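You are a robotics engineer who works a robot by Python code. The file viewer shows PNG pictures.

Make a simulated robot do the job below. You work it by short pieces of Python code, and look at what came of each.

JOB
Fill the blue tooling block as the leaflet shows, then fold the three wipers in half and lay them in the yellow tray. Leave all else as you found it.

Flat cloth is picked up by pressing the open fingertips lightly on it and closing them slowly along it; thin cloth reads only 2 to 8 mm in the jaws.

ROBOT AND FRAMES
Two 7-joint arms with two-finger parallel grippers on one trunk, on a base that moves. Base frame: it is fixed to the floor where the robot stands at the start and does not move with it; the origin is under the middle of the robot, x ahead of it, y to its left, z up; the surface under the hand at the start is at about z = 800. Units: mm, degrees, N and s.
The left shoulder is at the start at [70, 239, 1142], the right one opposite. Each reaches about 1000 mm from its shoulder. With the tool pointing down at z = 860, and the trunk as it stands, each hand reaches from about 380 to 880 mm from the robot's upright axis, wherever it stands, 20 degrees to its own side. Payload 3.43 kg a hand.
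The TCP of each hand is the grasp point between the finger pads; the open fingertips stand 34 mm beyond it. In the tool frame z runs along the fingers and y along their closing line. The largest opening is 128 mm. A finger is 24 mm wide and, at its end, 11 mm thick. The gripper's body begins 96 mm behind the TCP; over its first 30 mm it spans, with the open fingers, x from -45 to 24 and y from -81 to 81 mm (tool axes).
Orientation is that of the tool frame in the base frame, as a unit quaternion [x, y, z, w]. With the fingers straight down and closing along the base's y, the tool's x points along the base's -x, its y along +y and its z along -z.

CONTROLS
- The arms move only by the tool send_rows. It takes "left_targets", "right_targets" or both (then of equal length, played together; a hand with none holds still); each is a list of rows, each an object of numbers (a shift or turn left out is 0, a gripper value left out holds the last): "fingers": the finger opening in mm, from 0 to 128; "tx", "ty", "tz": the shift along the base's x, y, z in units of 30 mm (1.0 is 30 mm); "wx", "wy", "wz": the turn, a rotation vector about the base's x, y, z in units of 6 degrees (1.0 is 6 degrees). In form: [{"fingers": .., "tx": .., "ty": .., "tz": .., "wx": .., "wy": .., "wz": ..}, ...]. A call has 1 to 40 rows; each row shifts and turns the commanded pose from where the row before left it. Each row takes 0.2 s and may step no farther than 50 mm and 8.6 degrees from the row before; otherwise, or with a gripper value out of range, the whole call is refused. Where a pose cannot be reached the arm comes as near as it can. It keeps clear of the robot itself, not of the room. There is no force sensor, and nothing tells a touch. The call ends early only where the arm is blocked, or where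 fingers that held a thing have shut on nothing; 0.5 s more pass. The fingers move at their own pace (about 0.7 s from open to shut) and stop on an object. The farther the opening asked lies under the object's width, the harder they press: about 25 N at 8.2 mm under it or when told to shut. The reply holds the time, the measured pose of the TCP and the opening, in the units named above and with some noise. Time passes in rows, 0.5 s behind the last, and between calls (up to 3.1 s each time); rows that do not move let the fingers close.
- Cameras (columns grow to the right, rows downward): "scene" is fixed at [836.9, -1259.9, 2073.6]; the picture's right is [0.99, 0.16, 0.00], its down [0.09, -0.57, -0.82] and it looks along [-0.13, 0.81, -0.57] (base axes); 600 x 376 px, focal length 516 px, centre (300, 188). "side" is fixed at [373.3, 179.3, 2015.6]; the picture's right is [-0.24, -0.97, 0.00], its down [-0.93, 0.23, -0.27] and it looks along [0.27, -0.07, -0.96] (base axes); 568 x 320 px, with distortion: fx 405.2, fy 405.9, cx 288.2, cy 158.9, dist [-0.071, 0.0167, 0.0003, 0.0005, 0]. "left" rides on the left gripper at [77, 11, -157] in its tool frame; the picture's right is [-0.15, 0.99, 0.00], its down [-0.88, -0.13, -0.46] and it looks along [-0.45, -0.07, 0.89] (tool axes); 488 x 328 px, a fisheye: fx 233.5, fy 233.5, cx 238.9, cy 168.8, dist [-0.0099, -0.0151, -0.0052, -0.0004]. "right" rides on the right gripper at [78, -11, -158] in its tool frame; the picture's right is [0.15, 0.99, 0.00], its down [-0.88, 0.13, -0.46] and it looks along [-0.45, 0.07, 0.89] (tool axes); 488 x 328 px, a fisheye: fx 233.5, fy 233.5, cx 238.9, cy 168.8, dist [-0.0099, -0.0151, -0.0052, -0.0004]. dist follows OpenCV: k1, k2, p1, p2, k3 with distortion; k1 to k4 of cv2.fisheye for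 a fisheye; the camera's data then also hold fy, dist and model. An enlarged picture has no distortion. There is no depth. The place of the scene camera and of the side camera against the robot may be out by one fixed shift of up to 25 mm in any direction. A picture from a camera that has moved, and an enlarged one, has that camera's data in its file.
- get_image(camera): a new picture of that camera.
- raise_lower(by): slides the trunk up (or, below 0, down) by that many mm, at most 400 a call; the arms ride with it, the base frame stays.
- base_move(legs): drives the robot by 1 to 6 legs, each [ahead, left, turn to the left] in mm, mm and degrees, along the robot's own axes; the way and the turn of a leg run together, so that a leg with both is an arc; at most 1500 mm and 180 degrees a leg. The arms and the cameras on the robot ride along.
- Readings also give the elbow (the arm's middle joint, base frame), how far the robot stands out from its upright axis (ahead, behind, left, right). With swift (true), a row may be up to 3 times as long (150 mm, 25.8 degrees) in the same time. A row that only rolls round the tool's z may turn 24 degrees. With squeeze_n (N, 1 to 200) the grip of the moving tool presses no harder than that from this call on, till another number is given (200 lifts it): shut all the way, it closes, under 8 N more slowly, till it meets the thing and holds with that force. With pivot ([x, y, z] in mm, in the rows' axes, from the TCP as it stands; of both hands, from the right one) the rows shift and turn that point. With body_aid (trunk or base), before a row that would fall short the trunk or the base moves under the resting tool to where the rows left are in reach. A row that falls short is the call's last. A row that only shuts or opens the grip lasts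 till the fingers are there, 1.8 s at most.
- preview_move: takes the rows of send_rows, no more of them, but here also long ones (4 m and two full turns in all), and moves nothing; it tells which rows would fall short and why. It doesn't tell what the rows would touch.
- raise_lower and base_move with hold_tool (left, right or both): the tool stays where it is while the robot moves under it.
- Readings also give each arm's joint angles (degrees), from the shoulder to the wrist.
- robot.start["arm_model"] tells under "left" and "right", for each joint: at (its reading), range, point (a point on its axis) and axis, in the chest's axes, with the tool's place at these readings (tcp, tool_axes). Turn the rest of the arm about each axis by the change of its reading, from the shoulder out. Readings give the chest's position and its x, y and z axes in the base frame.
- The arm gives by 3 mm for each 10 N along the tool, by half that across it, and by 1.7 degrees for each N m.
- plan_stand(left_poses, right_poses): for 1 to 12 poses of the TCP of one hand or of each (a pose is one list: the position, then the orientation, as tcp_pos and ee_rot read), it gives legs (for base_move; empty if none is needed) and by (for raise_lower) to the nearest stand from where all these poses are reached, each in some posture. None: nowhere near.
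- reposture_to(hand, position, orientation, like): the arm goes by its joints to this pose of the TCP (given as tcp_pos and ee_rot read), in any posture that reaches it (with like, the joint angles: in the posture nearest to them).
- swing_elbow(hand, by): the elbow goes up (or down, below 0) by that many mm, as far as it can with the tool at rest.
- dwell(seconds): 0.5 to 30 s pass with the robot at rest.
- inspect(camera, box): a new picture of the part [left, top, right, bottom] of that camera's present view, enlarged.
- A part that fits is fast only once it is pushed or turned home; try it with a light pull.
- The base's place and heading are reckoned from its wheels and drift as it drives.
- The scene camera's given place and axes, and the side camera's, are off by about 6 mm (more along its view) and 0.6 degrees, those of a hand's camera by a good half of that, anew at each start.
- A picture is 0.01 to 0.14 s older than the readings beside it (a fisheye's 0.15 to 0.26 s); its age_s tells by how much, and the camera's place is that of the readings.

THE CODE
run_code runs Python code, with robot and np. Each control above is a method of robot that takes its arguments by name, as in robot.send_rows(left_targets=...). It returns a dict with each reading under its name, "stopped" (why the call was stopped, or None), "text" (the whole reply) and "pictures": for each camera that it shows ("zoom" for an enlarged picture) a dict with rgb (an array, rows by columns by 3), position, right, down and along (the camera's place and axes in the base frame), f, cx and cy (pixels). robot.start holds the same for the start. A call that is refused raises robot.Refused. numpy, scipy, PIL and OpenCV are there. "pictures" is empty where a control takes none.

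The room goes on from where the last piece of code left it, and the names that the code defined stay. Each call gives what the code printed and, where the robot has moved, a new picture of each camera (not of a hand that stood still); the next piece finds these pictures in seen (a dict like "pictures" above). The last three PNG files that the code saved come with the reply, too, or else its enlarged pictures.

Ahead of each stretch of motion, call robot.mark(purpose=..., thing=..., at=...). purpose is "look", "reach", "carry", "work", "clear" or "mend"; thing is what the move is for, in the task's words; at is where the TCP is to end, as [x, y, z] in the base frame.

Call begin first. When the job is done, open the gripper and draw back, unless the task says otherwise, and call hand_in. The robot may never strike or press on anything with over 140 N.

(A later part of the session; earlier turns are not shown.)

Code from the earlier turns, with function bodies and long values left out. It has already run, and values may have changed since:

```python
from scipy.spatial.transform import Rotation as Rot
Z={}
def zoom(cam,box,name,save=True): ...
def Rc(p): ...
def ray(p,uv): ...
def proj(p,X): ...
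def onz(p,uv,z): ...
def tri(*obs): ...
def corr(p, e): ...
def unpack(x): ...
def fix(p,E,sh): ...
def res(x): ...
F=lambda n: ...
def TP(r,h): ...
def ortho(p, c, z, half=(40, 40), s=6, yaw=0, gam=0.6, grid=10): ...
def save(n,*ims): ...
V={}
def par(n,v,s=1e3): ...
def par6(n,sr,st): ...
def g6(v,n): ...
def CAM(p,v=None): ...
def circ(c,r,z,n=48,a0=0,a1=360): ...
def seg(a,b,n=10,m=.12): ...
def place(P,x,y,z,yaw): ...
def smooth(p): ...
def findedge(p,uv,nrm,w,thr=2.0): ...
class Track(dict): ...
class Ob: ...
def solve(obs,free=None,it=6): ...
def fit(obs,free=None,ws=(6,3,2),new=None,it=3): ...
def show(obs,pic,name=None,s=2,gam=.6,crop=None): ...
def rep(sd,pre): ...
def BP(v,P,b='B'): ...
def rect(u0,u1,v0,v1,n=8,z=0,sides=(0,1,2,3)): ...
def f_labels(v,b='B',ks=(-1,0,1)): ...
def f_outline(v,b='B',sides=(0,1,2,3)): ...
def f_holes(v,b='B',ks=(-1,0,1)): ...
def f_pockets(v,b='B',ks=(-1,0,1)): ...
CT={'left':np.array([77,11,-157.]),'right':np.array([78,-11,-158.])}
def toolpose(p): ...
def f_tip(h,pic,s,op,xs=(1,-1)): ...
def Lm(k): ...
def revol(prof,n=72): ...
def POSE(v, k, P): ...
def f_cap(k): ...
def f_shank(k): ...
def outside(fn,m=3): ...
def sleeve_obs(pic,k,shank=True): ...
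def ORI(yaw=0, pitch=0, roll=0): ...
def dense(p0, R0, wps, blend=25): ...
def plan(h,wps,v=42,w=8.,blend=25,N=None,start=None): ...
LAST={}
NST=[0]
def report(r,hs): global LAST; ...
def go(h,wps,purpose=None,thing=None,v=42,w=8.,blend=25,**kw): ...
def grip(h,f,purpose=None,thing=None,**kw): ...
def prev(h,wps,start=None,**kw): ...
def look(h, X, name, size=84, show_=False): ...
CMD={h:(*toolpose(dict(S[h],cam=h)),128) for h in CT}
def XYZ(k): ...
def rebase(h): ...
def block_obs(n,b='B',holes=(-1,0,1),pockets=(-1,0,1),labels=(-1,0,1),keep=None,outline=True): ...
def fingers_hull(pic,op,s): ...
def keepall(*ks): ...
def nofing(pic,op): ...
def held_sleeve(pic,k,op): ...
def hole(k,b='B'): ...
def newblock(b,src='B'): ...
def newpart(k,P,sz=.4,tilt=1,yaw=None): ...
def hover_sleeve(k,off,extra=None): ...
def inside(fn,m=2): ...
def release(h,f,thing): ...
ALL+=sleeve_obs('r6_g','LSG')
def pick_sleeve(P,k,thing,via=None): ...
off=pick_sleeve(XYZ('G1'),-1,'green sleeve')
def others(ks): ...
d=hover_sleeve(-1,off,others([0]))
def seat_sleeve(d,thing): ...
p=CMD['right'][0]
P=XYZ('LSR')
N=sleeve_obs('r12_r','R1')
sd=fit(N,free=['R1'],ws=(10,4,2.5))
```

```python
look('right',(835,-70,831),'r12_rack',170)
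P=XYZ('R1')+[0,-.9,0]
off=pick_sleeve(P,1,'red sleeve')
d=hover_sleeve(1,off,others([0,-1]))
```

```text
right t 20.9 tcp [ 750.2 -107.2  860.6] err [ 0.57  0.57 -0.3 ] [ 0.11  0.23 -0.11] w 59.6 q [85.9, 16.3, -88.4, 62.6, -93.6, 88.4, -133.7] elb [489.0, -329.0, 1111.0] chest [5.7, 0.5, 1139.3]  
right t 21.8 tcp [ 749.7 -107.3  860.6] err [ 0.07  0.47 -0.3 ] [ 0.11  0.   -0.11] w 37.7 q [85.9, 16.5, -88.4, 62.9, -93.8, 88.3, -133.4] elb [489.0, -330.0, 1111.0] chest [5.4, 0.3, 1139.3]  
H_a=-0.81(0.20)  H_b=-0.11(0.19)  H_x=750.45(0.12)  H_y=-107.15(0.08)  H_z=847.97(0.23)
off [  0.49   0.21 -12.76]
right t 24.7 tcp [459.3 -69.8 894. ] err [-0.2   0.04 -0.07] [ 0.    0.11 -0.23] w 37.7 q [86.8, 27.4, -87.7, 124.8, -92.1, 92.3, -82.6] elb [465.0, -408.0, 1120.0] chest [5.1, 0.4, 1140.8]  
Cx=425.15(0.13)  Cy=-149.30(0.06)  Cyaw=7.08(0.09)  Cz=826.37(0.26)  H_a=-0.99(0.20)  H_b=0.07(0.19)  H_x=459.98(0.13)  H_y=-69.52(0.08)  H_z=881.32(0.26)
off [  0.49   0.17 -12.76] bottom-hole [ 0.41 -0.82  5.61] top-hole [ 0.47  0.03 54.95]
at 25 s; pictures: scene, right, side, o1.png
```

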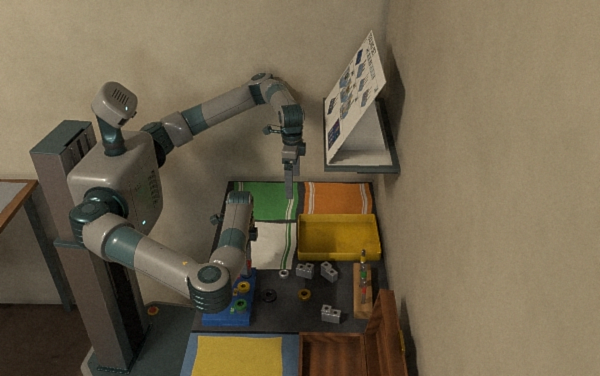

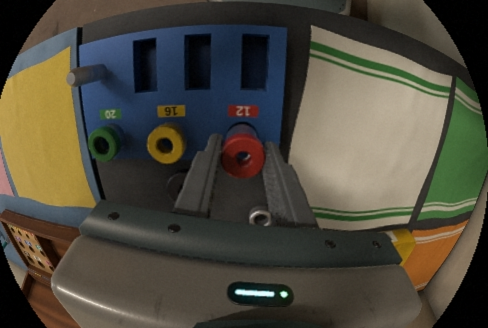

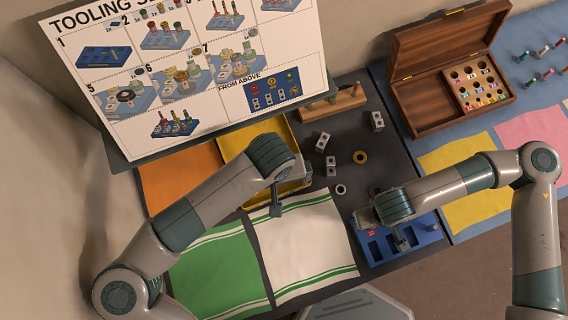

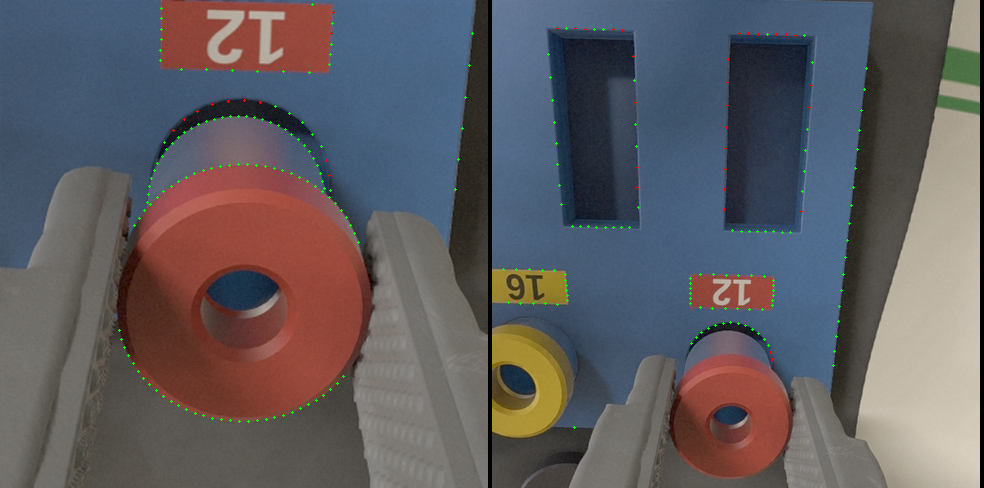

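```python
def aligned(h,k,ref,target,dyaw=0):
    # commanded pose that makes part k plumb and brings its point ref (base frame) over target (xy)
    p,R,_=CMD[h];pm=toolpose(look.p[h])[0]
    dR=Rot.from_euler('z',dyaw,degrees=True).as_matrix()@Rot.from_rotvec(-np.radians([V[k+'a'],V[k+'b'],0])).as_matrix()
    new=pm+dR@(ref-pm);d=np.r_[target[:2]-new[:2],0]
    return p+d,dR@R
p,R=aligned('right','H_',POSE(V,'H_',[(0,0,-V['s_h'])])[0],hole(1,'C'));print(p-CMD['right'][0])
r=go('right',[(p+[0,0,-3],R,None,6),((p[0],p[1],867),None,None,9)],'carry','red sleeve',blend=1)
assert r['right_tcp_pos'][2]<869.6
release('right',50,'red sleeve')
zoom('side',[290,75,385,128],'s_rack2');zoom('scene',[335,243,395,320],'c_rack2');show([],'r12_rack','o1')
```

```text
[-0.49 -0.25  0.  ]
right t 25.8 tcp [459.2 -70.  868.4] err [0.19 0.09 1.4 ] [ 0.16 -0.16 -0.12] w 37.7 q [84.6, 28.1, -89.8, 125.1, -95.8, 89.8, -83.0] elb [461.0, -413.0, 1105.0] chest [5.2, 0.2, 1141.4]  
right t 26.7 tcp [459.1 -69.8 867.4] err [0.09 0.29 0.4 ] [ 0.04 -0.04 -0.11] w 49.6 q [84.5, 28.1, -89.9, 125.0, -95.9, 89.8, -83.1] elb [461.0, -413.0, 1104.0] chest [4.9, 0.4, 1141.3]
at 27 s; pictures: scene, right, side, s_rack2.png, c_rack2.png, o1.png
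```

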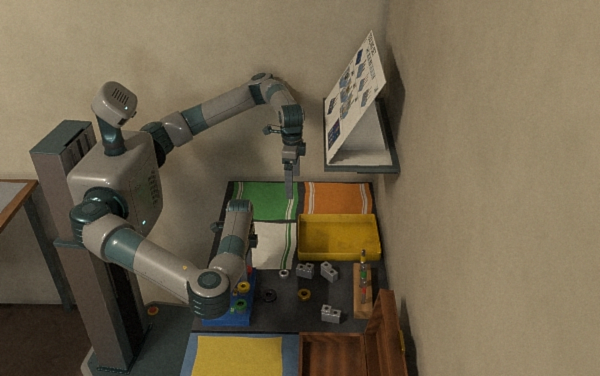

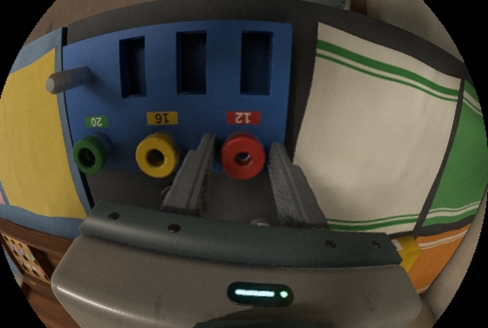

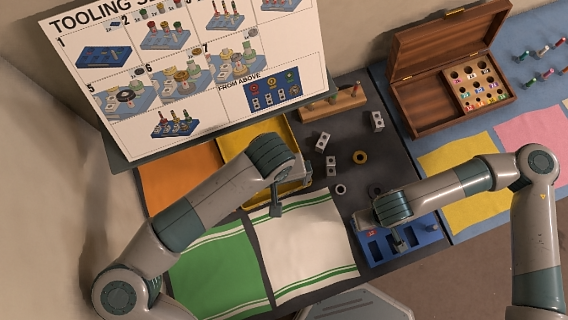

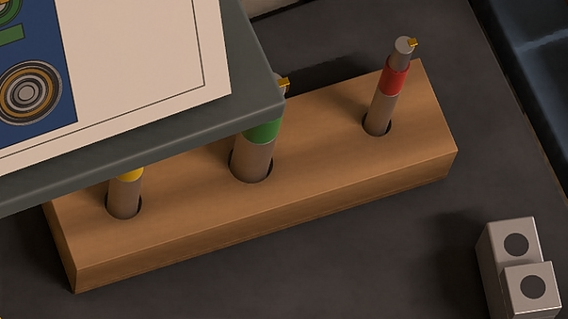

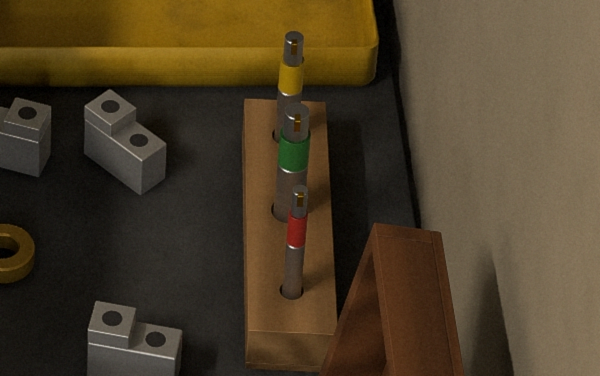

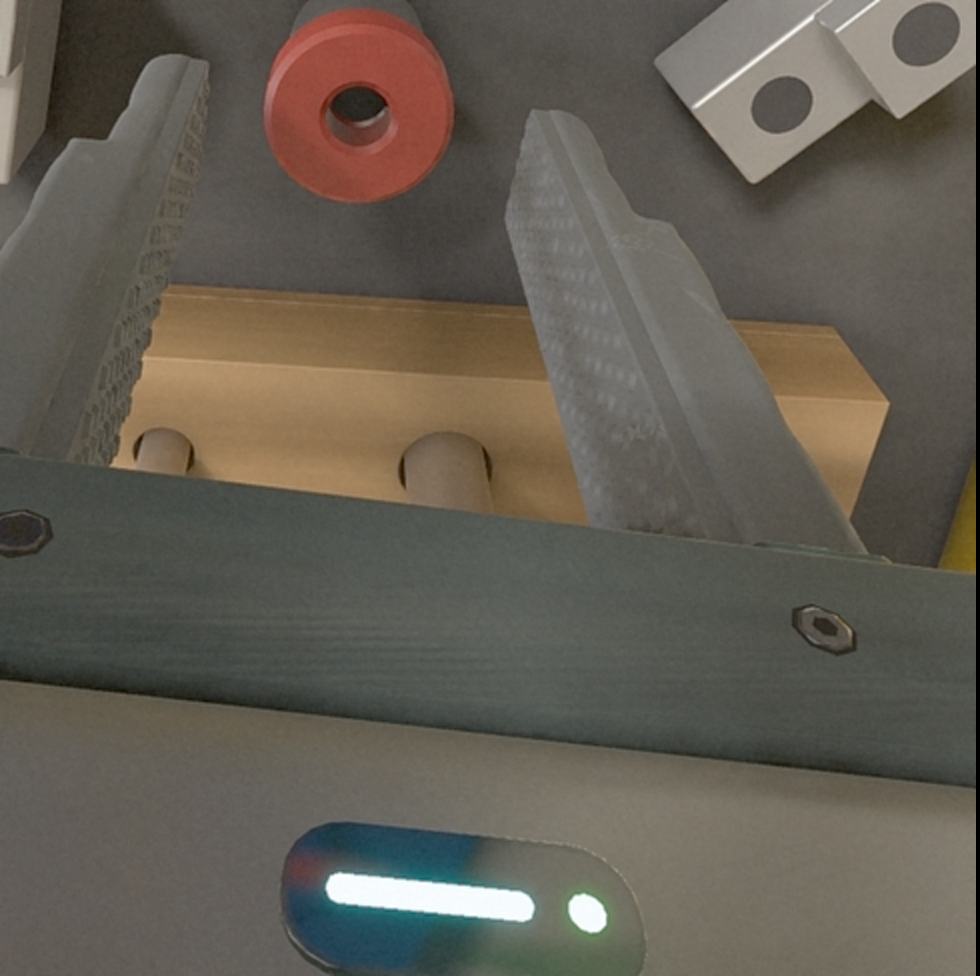

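```python
sd=solve(ALL);
c2,s2=CAM(Z['c_rack2']),CAM(Z['s_rack2'])
print('red top',tri((c2,(300,191)),(s2,(405,45))))
print('holes',[tri((c2,a),(s2,b)) for a,b in[((291,291),(377,124)),((286,213),(251,162)),((284,136),(124,204))]])
tops=onz(c2,[(300,191),(296,110),(294,37)],925.5);print(tops)
print('rack top',tri((c2,(248,331)),(s2,(458,150))), 'bottom',tri((c2,(246,365)),(s2,(449,176))))
print('shelf',tri((CAM(Z['c_shelf']),(107,261)),(CAM(Z['s_shelf']),(542,76))))
cs=CAM(Z['c_shelf'])
for z in(1232,1220,1215,1210,1200): print(z,proj(cs,[(703,-4,z)]))
def pv(h,poses,start=None):
    p,R=(start or CMD[h])[:2];rows=[]
    for q,Rq in poses:
        d=(np.array(q,float)-p)/30;w=np.degrees(Rot.from_matrix(Rq@R.T).as_rotvec())/6
        rows.append(dict(zip(['tx','ty','tz','wx','wy','wz'],map(float,np.r_[d,w]))));p,R=np.array(q,float),Rq
    print(robot.preview_move(**{h+'_targets':rows})['text'])
for (top,k,pit) in[(tops[0],1,32),(tops[1],-1,32),(tops[2],0,38)]:
    R=ORI(4.7,pit);G=np.r_[top[:2],887]-20*R[:,2];R2=ORI(7.1,pit);T=np.r_[hole(k)[:2],887]-20*R2[:,2]
    print('---',k,G,T);pv('right',[((460,-70,930),ORI()),(G-50*R[:,2],R),(G,R),(G+[0,0,55],R),(T+[0,0,60],R2),(T,R2)])
```

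```text
red top (array([ 849.48, -140.99,  924.29]), array([0.22, 0.22]))
holes [(array([ 849.28, -140.95,  834.63]), array([0.15, 0.15])), (array([843.46, -71.92, 833.88]), array([1.38, 1.38])), (array([837.25,  -1.59, 834.72]), array([0.44, 0.44]))]
[[ 849.27 -142.32  925.5 ]
 [ 843.08  -71.1   925.5 ]
 [ 838.15   -2.03  925.5 ]]
rack top (array([ 824.73, -177.72,  834.53]), array([0.48, 0.48])) bottom (array([ 824.4 , -178.29,  803.08]), array([0.24, 0.24]))
shelf (array([ 704.98,   -3.77, 1231.04]), array([0.83, 0.83]))
1232 [[104.7  258.94]]
1220 [[104.35 277.38]]
1215 [[104.2  285.01]]
1210 [[104.05 292.61]]
1200 [[103.76 307.73]]
--- 1 [ 838.71 -143.19  903.96] [449.38 -70.92 903.96]
right hand would fall short: row 5, 6 (row 5: joint 4 at its end (1 is at the shoulder); short by 18.0 mm and 0.0 degrees; the last pose is in reach with the trunk moved by 100.0 mm; with body_aid the robot looks for a place from which the rows are in reach)
--- -1 [832.52 -71.96 903.96] [ 467.99 -219.64  903.96]
right hand would fall short: row 5, 6 (row 5: joint 4 at its end (1 is at the shoulder); short by 41.0 mm and 0.0 degrees; the last pose is in reach with the trunk moved by 150.0 mm; with body_aid the robot looks for a place from which the rows are in reach)
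--- 0 [825.88  -3.04 902.76] [ 456.98 -145.49  902.76]
right hand would fall short: row 5, 6 (row 5: joint 4 at its end (1 is at the shoulder); short by 58.0 mm and 0.0 degrees; the last pose is in reach with the trunk moved by 150.0 mm; with body_aid the robot looks for a place from which the rows are in reach)
at 27 s; pictures: scene, side
```

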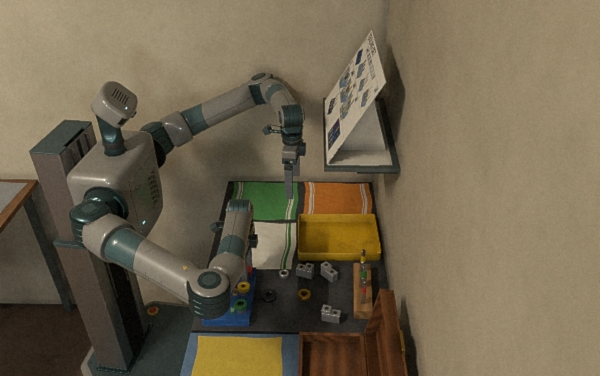

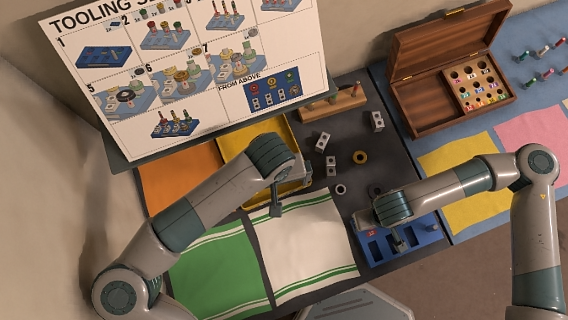

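```python
p=CMD['right'][0]
robot.mark(purpose='clear',thing='red sleeve',at=[float(p[0]),float(p[1]),float(p[2]+200)])
b0={h:TP(LAST,h)[0] for h in CT}
r=robot.raise_lower(by=200)
for h in CT: CMD[h]=(CMD[h][0]+[0,0,200],CMD[h][1],CMD[h][2])
report(r,['right','left'])
def bargrip(top,yaw,pit,zc=884,along=24):
    R=ORI(yaw,pit);return np.r_[top[:2],zc]-along*R[:,2],R
BT={'red':np.array([849.4,-141,924.5]),'green':np.array([843.3,-71.5,924.5]),'yellow':np.array([837.7,-1.8,924.5])}
for nm,k,pit in[('red',1,28),('green',-1,28),('yellow',0,32)]:
    G,R=bargrip(BT[nm],4.7,pit);T,R2=bargrip(hole(k),7.1,pit)
    print('---',k,G,T);pv('right',[(G-50*R[:,2],R),(G,R),(G+[0,0,55],R),(T+[0,0,62],R2),(T,R2)])
```

```text
right t 29.8 tcp [ 458.9  -69.9 1066.3] err [-0.11  0.19 -0.7 ] [ 0.04 -0.04 -0.23] w 49.6 q [84.5, 28.1, -90.1, 125.2, -96.0, 89.6, -82.9] elb [461.0, -413.0, 1304.0] chest [5.9, 0.5, 1341.0]  
left t 29.8 tcp [ 580.7  164.7 1272.2] err [ 0.62  0.55 -1.07] [ 0. -0. -0.] w 128.0 q [109.1, 35.2, -90.7, 101.9, -72.8, 96.8, -112.3] elb [419.0, 460.0, 1462.0] chest [5.9, 0.5, 1341.0]  
--- 1 [ 838.17 -141.92  905.19] [448.71 -71.01 905.19]
every row is in reach
--- -1 [832.07 -72.42 905.19] [ 467.32 -219.72  905.19]
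every row is in reach
--- 0 [825.02  -2.84 904.35] [ 456.58 -145.54  904.35]
every row is in reach
at 30 s; pictures: scene, right, left, side
```

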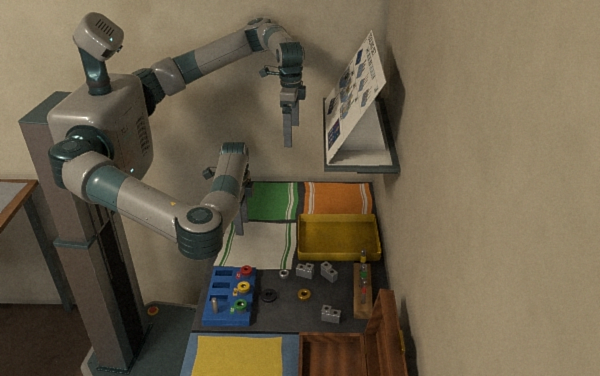

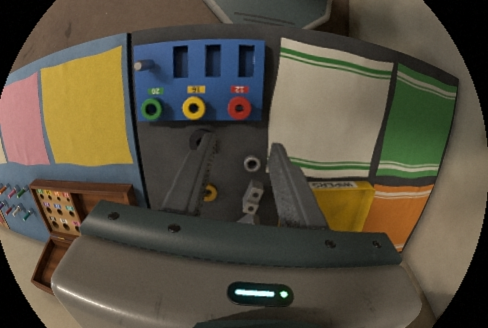

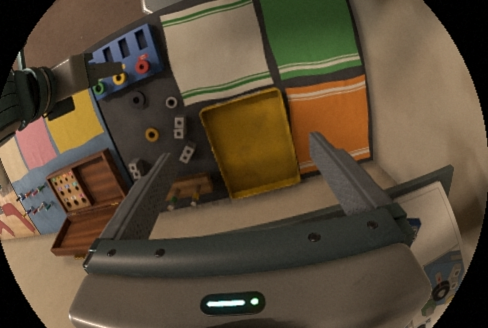

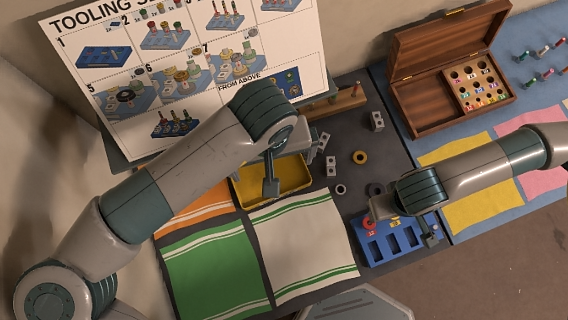

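```python
look('right',hole(0)+[0,0,10],'r18_b',130);look('right',hole(1)+[0,0,20],'r18_r');look('left',hole(0)+[0,0,10],'l18_b');look('scene',hole(0)+[0,0,20],'c18_b',100)
look('left',(845,-70,880),'l18_rack')
N=[]
for k,nm in[(1,'KR'),(0,'KY'),(-1,'KG')]:
    newpart(nm,hole(k)+[0,0,29],2,0)
    for n in['r18_b','c18_b']+(['r18_r','l18_b'] if k==1 else []): N+=sleeve_obs(n,nm,False)
for n in['r18_b','c18_b']: N+=block_obs(n,holes=(),keep=others([-1,0,1]),outline=n[0]=='r',pockets=(-1,0,1) if n[0]=='r' else ())
N+=block_obs('l18_b',holes=(),keep=others([-1,0,1]),labels=(1,),pockets=())
ALL+=N;sd=fit(ALL,ws=(6,3,2),new=N);rep(sd,['K','B','right','jr18','jl18'])
for k,nm in[(1,'KR'),(0,'KY'),(-1,'KG')]: print(XYZ(nm)-hole(k))
G,R=bargrip(BT['red'],4.7,28)
go('right',[(G-75*R[:,2]+[-12,0,0],R,44),(G-50*R[:,2],None,None,25)],'reach','red bar',blend=20)
look('right',BT['red']-[0,0,45],'r19_a',130);look('right',BT['green']-[0,0,45],'r19_b',130);look('right',BT['yellow']-[0,0,45],'r19_c',130)
save('o1',*[show([],n,s=1) for n in['r19_a','r19_b','r19_c']]);save('o2',show(N,'c18_b',s=1),show(N,'l18_rack',s=1))
```

```text
Bx=425.51(0.83)  By=-149.45(0.23)  Byaw=7.13(0.06)  Bz=826.72(0.86)  KGx=478.23(0.83)  KGy=-218.47(0.27)  KGz=855.98(0.87)  KRx=459.94(0.83)  KRy=-69.50(0.24)  KRz=856.05(0.86)  KYx=469.24(0.83)  KYy=-144.08(0.26)  KYz=856.13(0.87)  right0=0.40(0.06)  right1=-0.18(0.05)  right2=-0.34(0.06)  right3=-4.54(0.29)  right4=-0.52(0.78)  right5=-5.81(0.93)
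[ 0.11  0.12 29.33]
[ 0.11 -0.08 29.41]
[-0.2  -0.1  29.26]
right t 32.8 tcp [ 815.  -143.8  949.6] err [0.22 0.05 0.26] [ 0.13  0.32 -0.06] w 43.7 q [76.1, 23.6, -93.9, 71.6, -121.9, 58.5, -126.4] elb [463.0, -381.0, 1242.0] chest [6.3, 0.2, 1341.0]
at 33 s; pictures: scene, right, side, o1.png, o2.png
```

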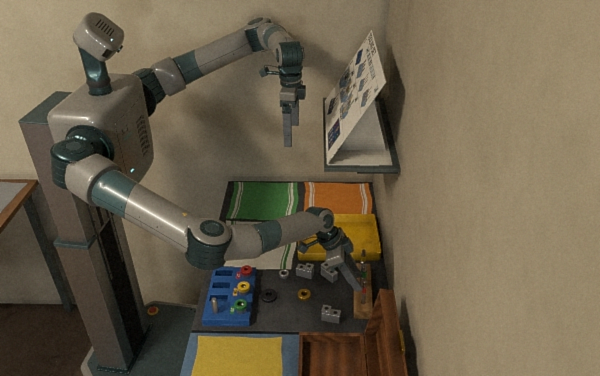

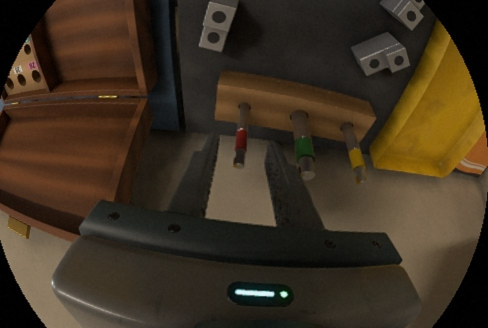

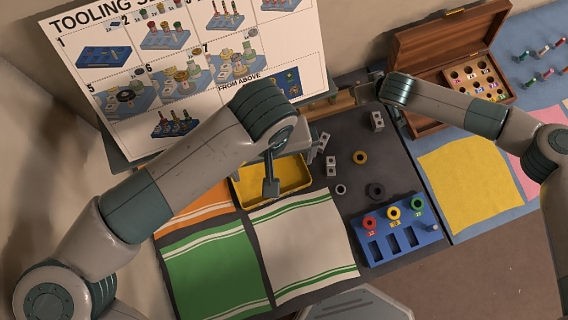

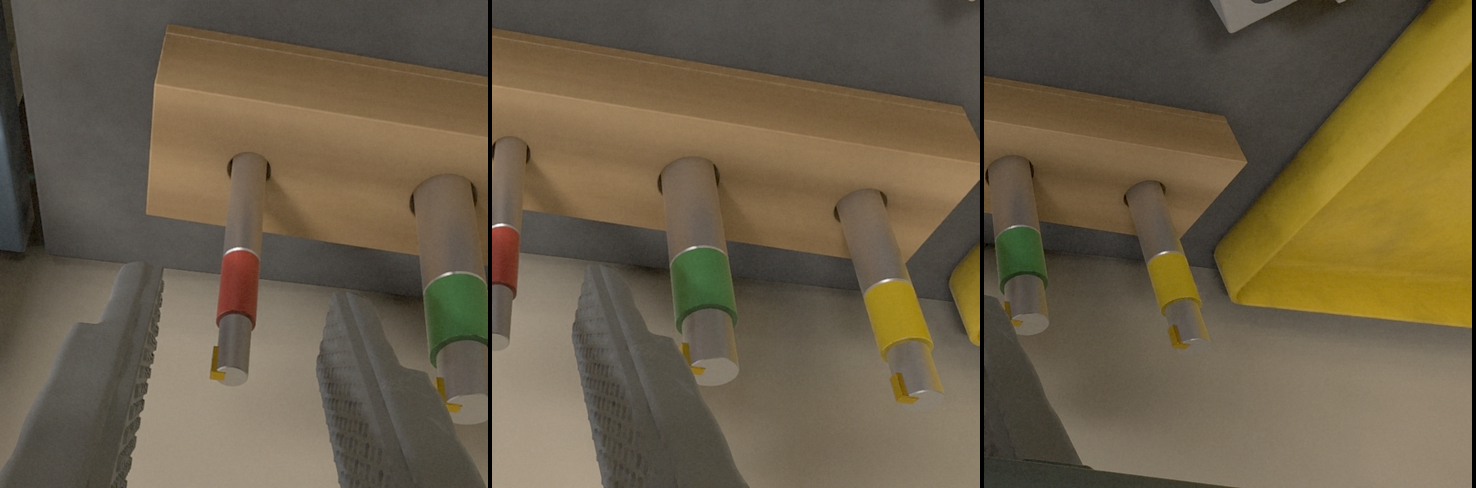

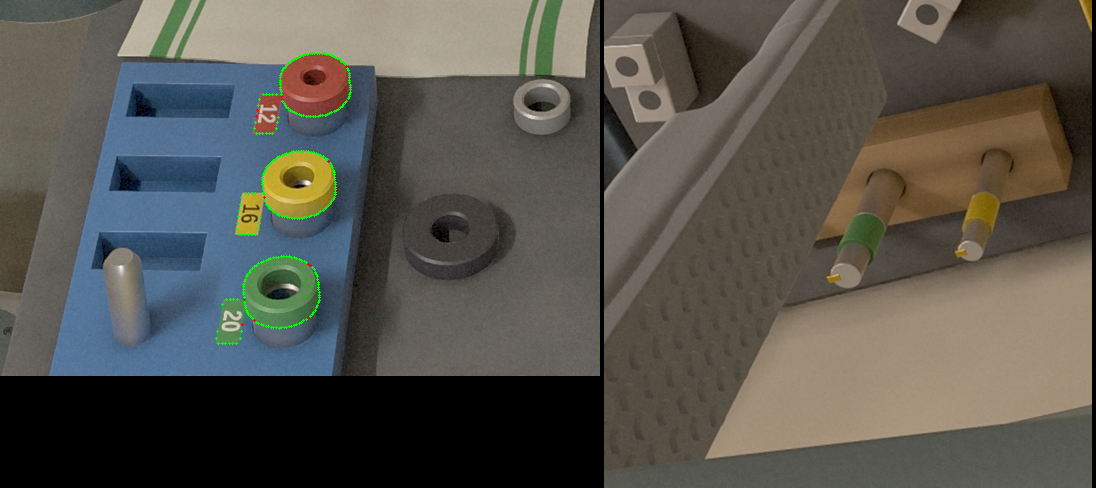

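```python
for n,v,s in[('a_b0',20,4),('a_b1',44,5),('a_e',.3,.3),('a_h',.88,.1),('a_dr',0,.08),('a_L',120,10),('a_c',1,.3)]: par(n,v,s)
RB_={'red':6.,'yellow':8.,'green':10.}
def f_band(k,r): return lambda v: POSE(v,k,revol([(r+v['a_e'],-v['a_b0']),(r+v['a_e'],-v['a_b1'])],48))
def f_head(k,r): return lambda v: POSE(v,k,revol([(r*v['a_h'],0),(r*v['a_h'],-v['a_b0'])],48))
def f_ins(k,r): return lambda v: POSE(v,k,np.array([[x,y,z] for x in(-2.5,3.5) for y in(0,-r-4) for z in(1,-12)]))
def f_rod(k,r,zb=None): return lambda v: POSE(v,k,revol([(r+v['a_dr'],-v['a_b1'])]+([(r+v['a_dr'],-zb)] if zb else [(r+v['a_dr'],-v['a_L']+v['a_c']),(r+v['a_dr']-v['a_c'],-v['a_L'])]),48))
def sides(k):
    def keep(U,N,C):
        q=proj(C,POSE(V,k,[(0,0,-40),(0,0,-90)]));d=q[1]-q[0];d/=np.linalg.norm(d);return np.abs(N@d)<.15
    return keep
def bar_obs(pic,k,r,zb=84,keep=None,head=True):
    o=[Ob(pic,f_band(k,r),'hull',sig=2.5,keep=keep),Ob(pic,f_rod(k,r,zb),'hull',sig=2,thr=1.2,keep=keepall(keep,outside(f_band(k,r)),sides(k) if zb else None))]
    if head:o+=[Ob(pic,f_head(k,r),'hull',sig=3,thr=1.2,keep=keepall(keep,outside(f_band(k,r)),outside(f_ins(k,r),1)))]
    return o
look('scene',(843,-70,880),'c19_rack',100)
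NB=[]
for nm,pics in[('red',['r19_a','c_rack2','c_bars','s_rack2']),('green',['r19_b','c_rack2','c_bars','l18_rack']),('yellow',['r19_b','l18_rack','c_rack2'])]:
    k='A'+nm[0];newpart(k,BT[nm],2,2)
    for n in pics: NB+=bar_obs(n,k,RB_[nm],84 if not(n[0]=='c' and nm!='red') else 56)
sd=fit(NB,free=['A','a_'],ws=(8,5,3,2));rep(sd,['A','a_'])
ALL+=NB;sd=fit(ALL,ws=(2.5,2),new=NB);rep(sd,['A','a_','right','B','jr19'])
save('o1',show(NB,'r19_a'));save('o2',show(NB,'c_bars'));save('o3',show(NB,'r19_b',s=1),show(NB,'l18_rack',s=1))
```

```text
Aga=0.13(0.21)  Agb=-0.53(0.23)  Agx=844.03(0.16)  Agy=-71.66(0.17)  Agz=925.23(0.21)  Ara=0.26(0.14)  Arb=-0.06(0.16)  Arx=849.80(0.13)  Ary=-141.16(0.12)  Arz=925.03(0.23)  Aya=-0.07(0.23)  Ayb=-0.29(0.23)  Ayx=838.99(0.19)  Ayy=-1.93(0.19)  Ayz=924.36(0.24)  a_b0=19.69(0.26)  a_b1=44.52(0.23)  a_dr=-0.03(0.04)  a_e=-0.09(0.05)  a_h=0.79(0.01)
Aga=0.08(0.20)  Agb=-0.28(0.25)  Agx=844.01(0.71)  Agy=-71.40(0.38)  Agz=925.09(0.63)  Ara=0.27(0.16)  Arb=-0.07(0.17)  Arx=849.65(0.71)  Ary=-141.04(0.36)  Arz=924.90(0.64)  Aya=-0.13(0.23)  Ayb=0.09(0.24)  Ayx=838.84(0.71)  Ayy=-1.72(0.42)  Ayz=924.54(0.65)  Bx=425.28(0.71)  By=-149.43(0.23)  Byaw=7.10(0.05)  Bz=827.10(0.66)  a_b0=19.50(0.26)  a_b1=44.42(0.24)  a_dr=-0.03(0.04)  a_e=-0.08(0.05)  a_h=0.80(0.01)  jr19_0=0.02(0.03)  jr19_1=-0.02(0.03)  jr19_2=-0.01(0.03)  jr19_3=-0.14(0.24)  jr19_4=-0.19(0.24)  jr19_5=-0.21(0.27)  right0=0.39(0.06)  right1=-0.19(0.04)  right2=-0.31(0.05)  right3=-4.52(0.27)  right4=-0.62(0.65)  right5=-6.34(0.67)
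at 33 s; pictures: o1.png, o2.png, o3.png
```

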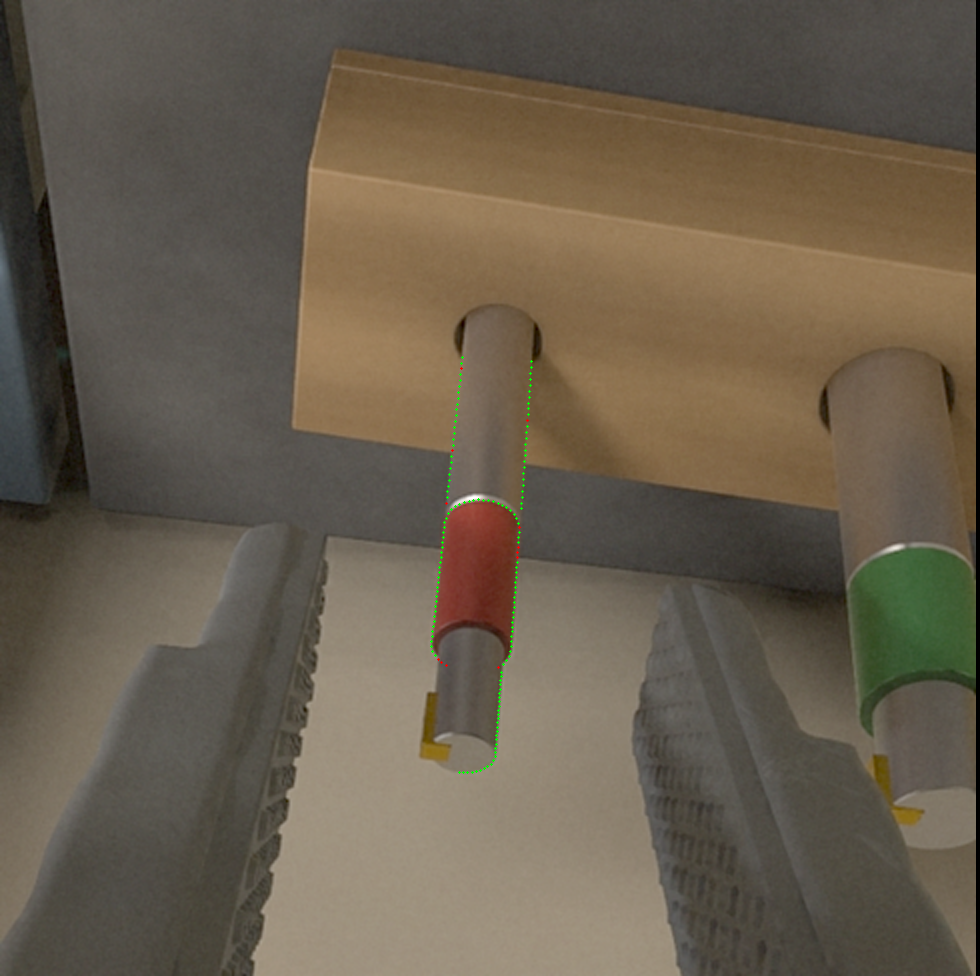

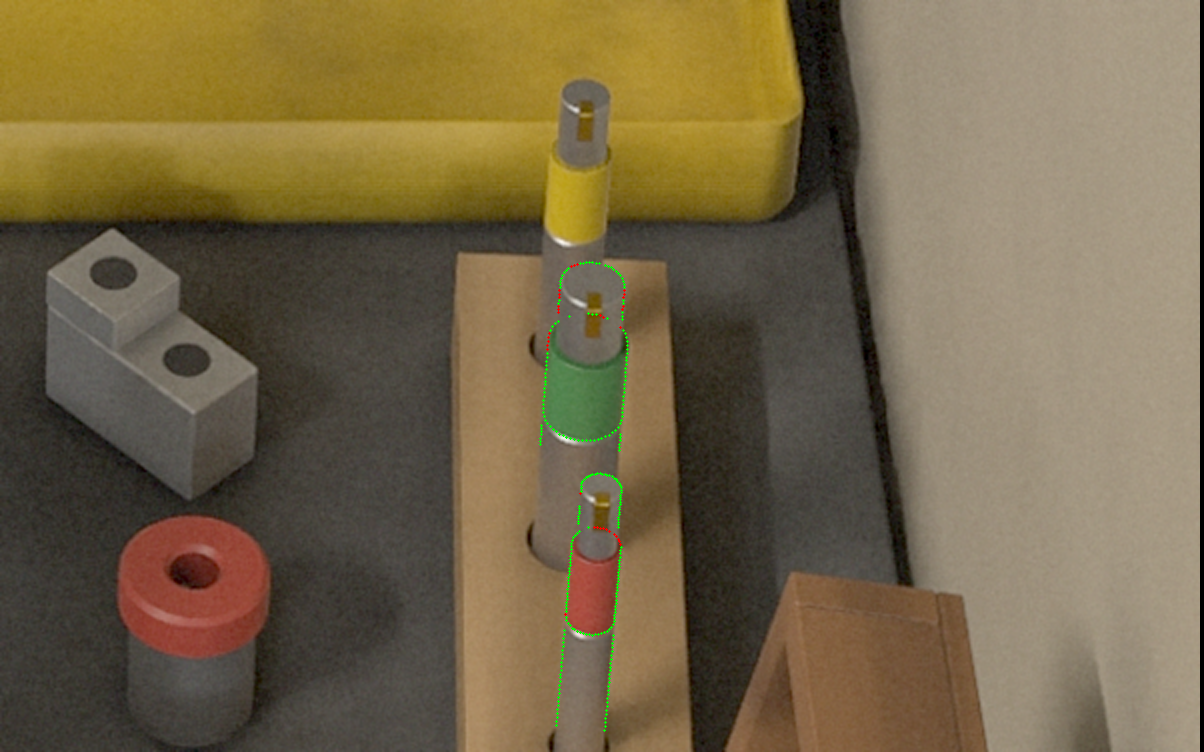

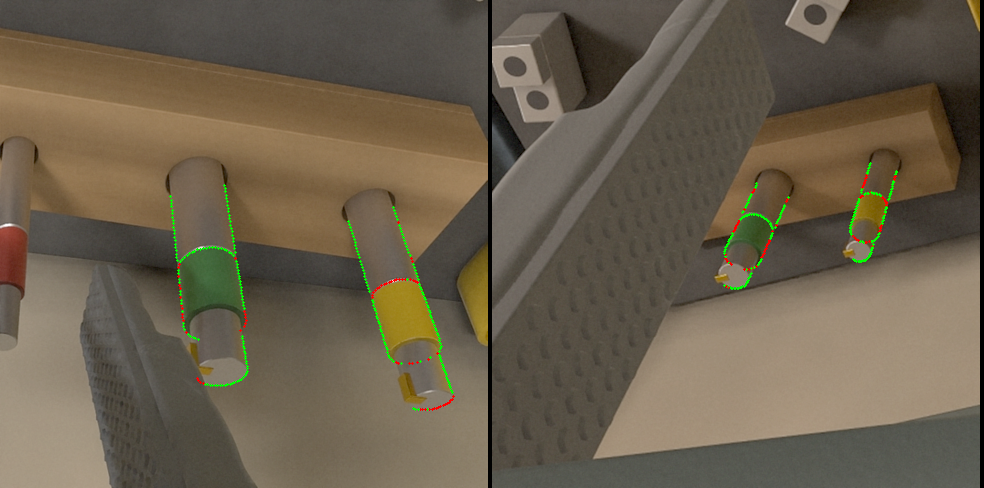

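```python
G,R=bargrip(XYZ('Ar'),4.7,28,882)
go('right',[(G+[0,-.1,0],R,None,20)],'reach','red bar')
r=grip('right',0);assert 9<r['right_gripper_width']<13
def bar_inhand(k0,r,name):
    n=f'g{NST[0]}';look('right',XYZ(k0)-[0,0,45],n,100);look('scene',XYZ(k0)-[0,0,45],n+'c',100)
    newpart('H_',XYZ(k0),.2,1.5)
    N=bar_obs(n,'H_',r,keep=nofing(n,2*r))+bar_obs(n+'c','H_',r,keep=cfing(n,2*r))
    sd=fit(N,free=['H_'],ws=(8,4,2.5));rep(sd,['H_']);save(name,show(N,n,s=1),show(N,n+'c',s=1))
    p,R=toolpose(Z[n]);return R.T@(XYZ('H_')-p),R.T@(POSE(V,'H_',[(0,0,1)])[0]-XYZ('H_'))
def cfing(n,op): return keepall(outside(fingers_hull(n,op,1),1),outside(fingers_hull(n,op,-1),1))
tp,ax=bar_inhand('Ar',6,'o1');print(tp,ax)
```

```text
right t 34.2 tcp [ 838.5 -141.3  902.6] err [ 0.08  0.77 -0.59] [-0.19 -0.05 -0.14] w 43.7 q [72.8, 18.8, -94.3, 60.0, -121.5, 52.9, -131.2] elb [467.0, -346.0, 1216.0] chest [6.5, 0.5, 1341.0]  
right t 35.7 tcp [ 839.  -142.1  902.9] err [ 0.58 -0.03 -0.29] [-0.22  0.09 -0.03] w 11.5 q [72.8, 18.7, -94.3, 59.8, -121.3, 52.9, -131.5] elb [467.0, -346.0, 1216.0] chest [6.7, 0.4, 1341.0]  
H_a=-0.45(0.12)  H_b=0.52(0.46)  H_x=850.44(0.41)  H_y=-141.22(0.12)  H_z=925.14(0.17)
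[-20.28   0.11 -14.94] [-0.48  0.   -0.88]
at 36 s; pictures: scene, right, side, o1.png
```

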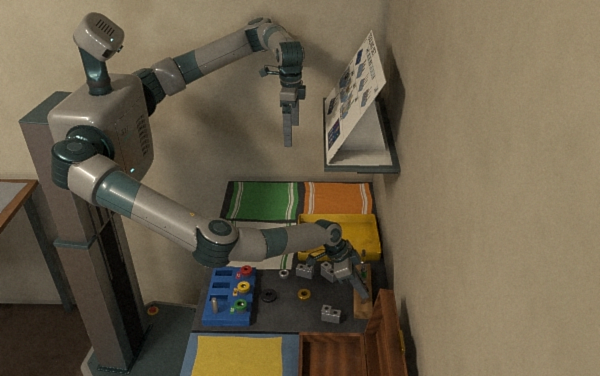

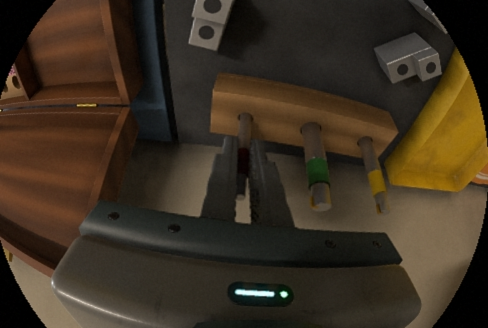

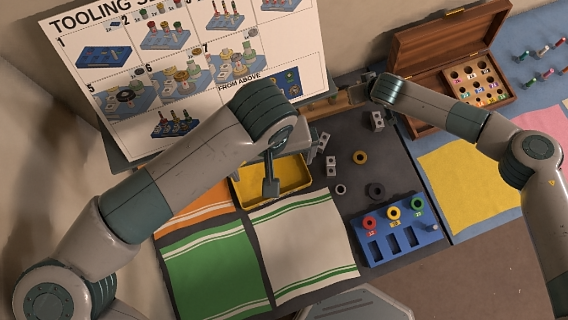

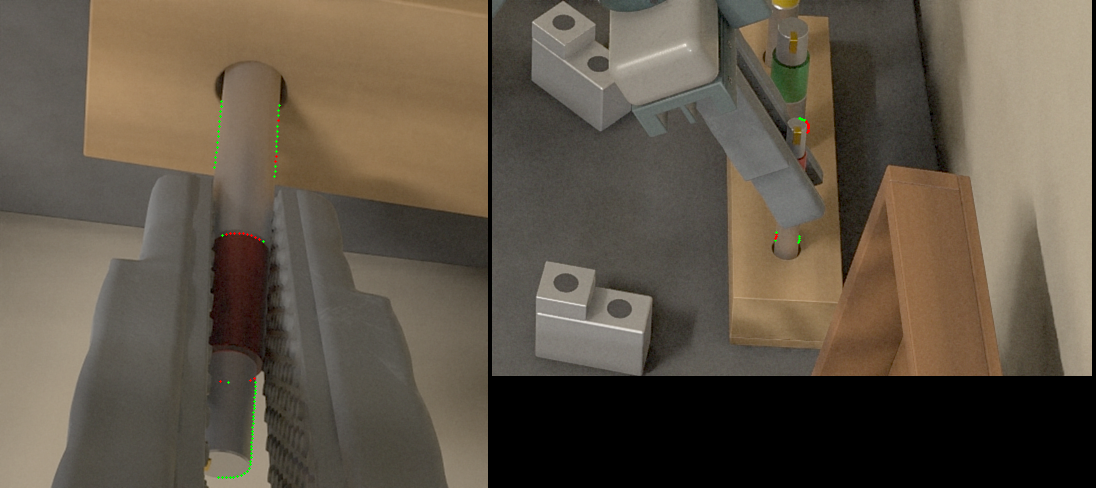

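```python
def carry_bar(K,thing,top_z,pit,lift=66,first=None):
    p,R0,_=CMD['right'];R=ORI(7.1,pit)
    T=np.r_[XYZ(K)[:2],top_z]-R@tp
    w=first or [((p[0],p[1],p[2]+lift),None,None,22)]
    go('right',w+[((T[0]+30,T[1],T[2]+6),R),(T,None,None,15)],'carry',thing,blend=18)
carry_bar('KR','red bar',925+62,28)
def hover_pics(K):
    n=f'h{NST[0]}';p,R=TP(LAST,'right');top=p+R@tp
    look('right',XYZ(K)+[0,0,18],n+'a');look('right',top-[0,0,60],n+'b',110);look('right',BP(V,[(0,0,0)])[0]*.5+XYZ(K)*.5,n+'w',190)
    look('scene',XYZ(K)+[0,0,55],n+'c',100);look('left',XYZ(K)+[0,0,55],n+'l');look('side',XYZ(K)+[0,0,55],n+'s',95)
    return n
n=hover_pics('KR');save('o1',*[show([],n+x,s=1) for x in 'abw']);save('o2',*[show([],n+x,s=1) for x in 'cls'])
```

```text
right t 40.0 tcp [448.9 -70.7 963.7] err [-0.06  0.26 -0.59] [ 0.09 -0.07 -0.34] w 11.5 q [68.2, 27.2, -101.7, 137.5, -146.4, 97.4, -76.4] elb [435.0, -407.0, 1188.0] chest [5.5, 0.4, 1341.0]
at 40 s; pictures: scene, right, side, o1.png, o2.png
```

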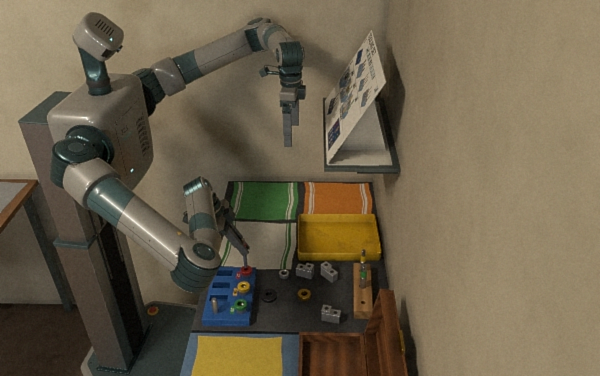

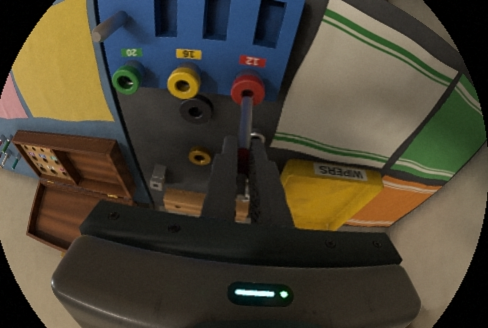

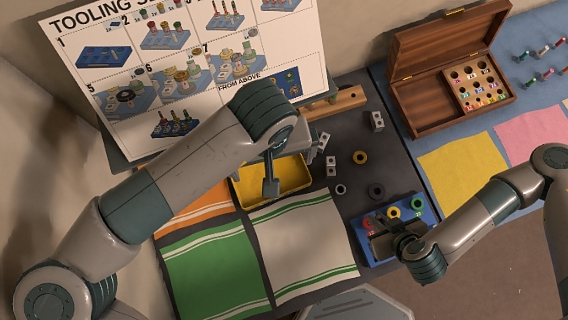

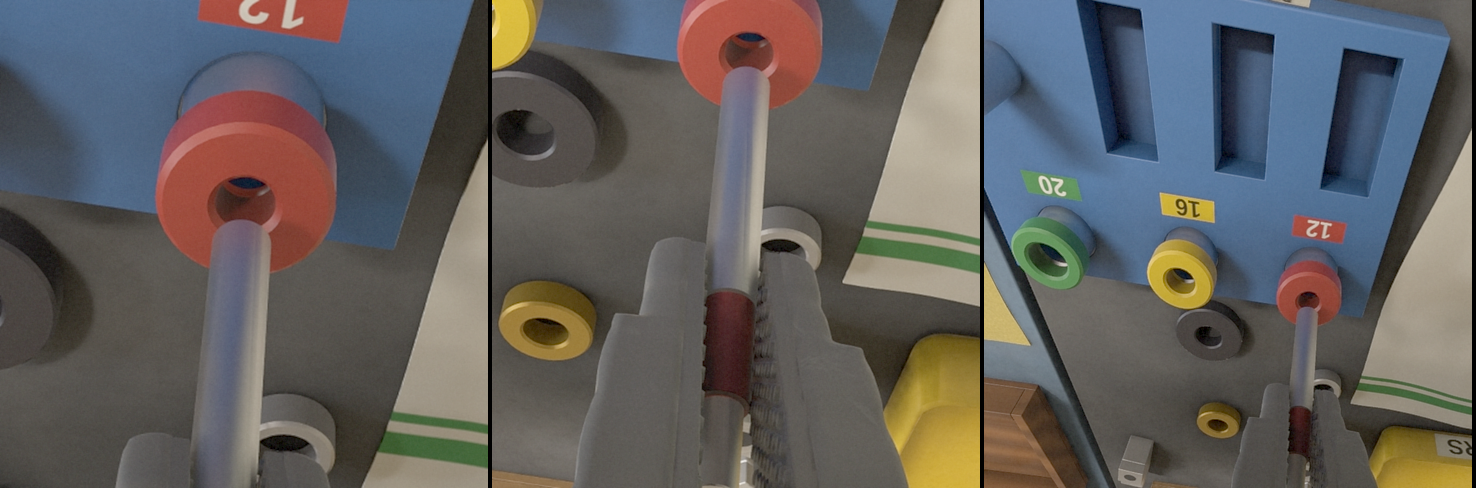

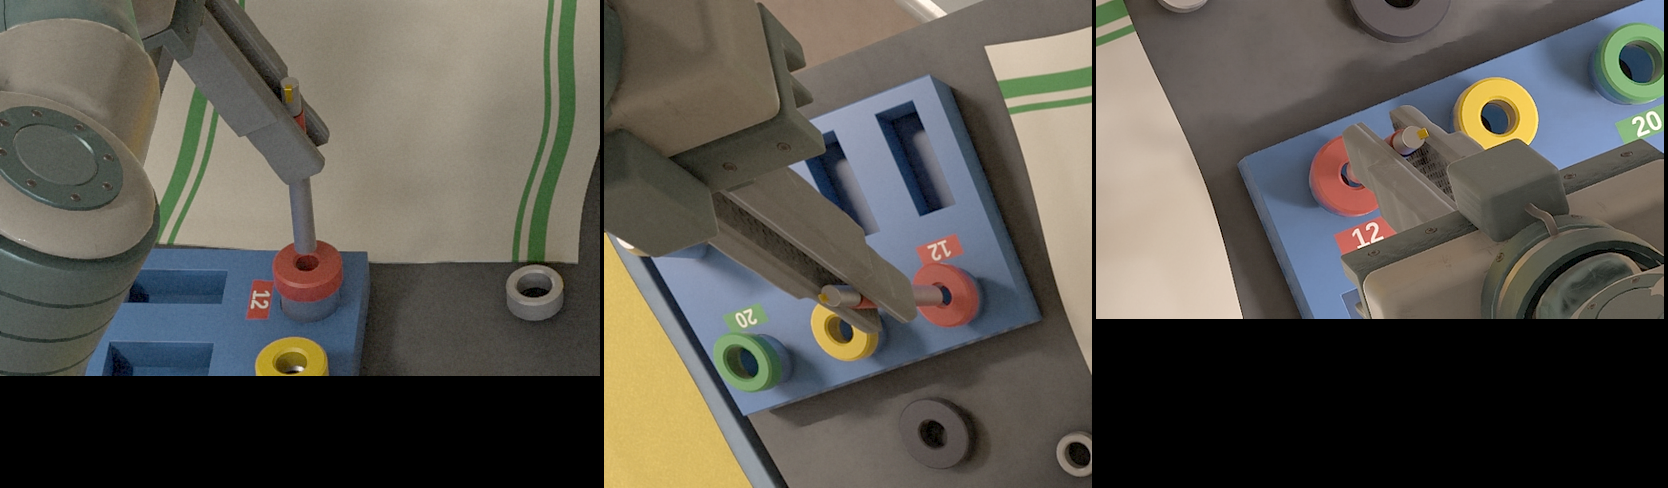

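```python
def fit_hover_bar(n,K,r,ext=None,freeL=False,use='abcls'):
    p,R=toolpose(Z[n+'a']);newpart('H_',p+R@tp,.5,1.5)
    kb=keepall(cfing(n+'a',2*r),ext)
    kc=keepall(kb,outside(f_rod('H_',r)),outside(f_band('H_',r)),outside(f_head('H_',r)))
    ob=[]
    for x in use:
        ob+=bar_obs(n+x,'H_',r,None,keep=kb,head=x in'cls') if x!='s' else bar_obs(n+x,'H_',r,None,keep=outside(f_ins('H_',r),1))[2:]
    for x in use+'w':
        if x=='s': continue
        for k in(['KR','KY','KG'] if x in'wl' else [K]): ob+=[Ob(n+x,f_cap(k),'hull',sig=2.5,keep=kc)]
        if x in'awc': ob+=block_obs(n+x,holes=(),pockets=(),outline=False,keep=keepall(kc,others([-1,0,1])))
    fr=['H_',Z[n+'a']['stop'],Z[n+'l']['stop']]+(['a_L','a_c'] if freeL else [])
    sd=fit(ob,free=fr,ws=(14,8,4,2.5,2));rep(sd,fr)
    save('o1',*[show(ob,n+x,s=1) for x in 'ab']);save('o2',*[show(ob,n+x,s=1) for x in 'cl'])
    bot=POSE(V,'H_',[(0,0,-V['a_L'])])[0];print('bottom-bore',bot-XYZ(K),'top-bore',XYZ('H_')-XYZ(K))
    return bot
par('a_L',120,10)
bot=fit_hover_bar(n,'KR',6,freeL=True)
```

```text
H_a=0.40(0.08)  H_b=-0.25(0.17)  H_x=459.27(0.27)  H_y=-70.29(0.14)  H_z=985.81(0.26)  a_L=118.35(0.47)  a_c=1.00(0.30)  jl23_0=0.00(0.03)  jl23_1=-0.01(0.03)  jl23_2=0.00(0.03)  jl23_3=-0.10(0.30)  jl23_4=-0.02(0.29)  jl23_5=0.03(0.32)  jr23_0=0.01(0.03)  jr23_1=-0.02(0.03)  jr23_2=-0.02(0.03)  jr23_3=-0.11(0.17)  jr23_4=0.14(0.18)  jr23_5=-0.87(0.21)
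bottom-bore [ 0.03  0.03 11.06] top-bore [ -0.48  -0.78 129.41]
at 40 s; pictures: o1.png, o2.png
```

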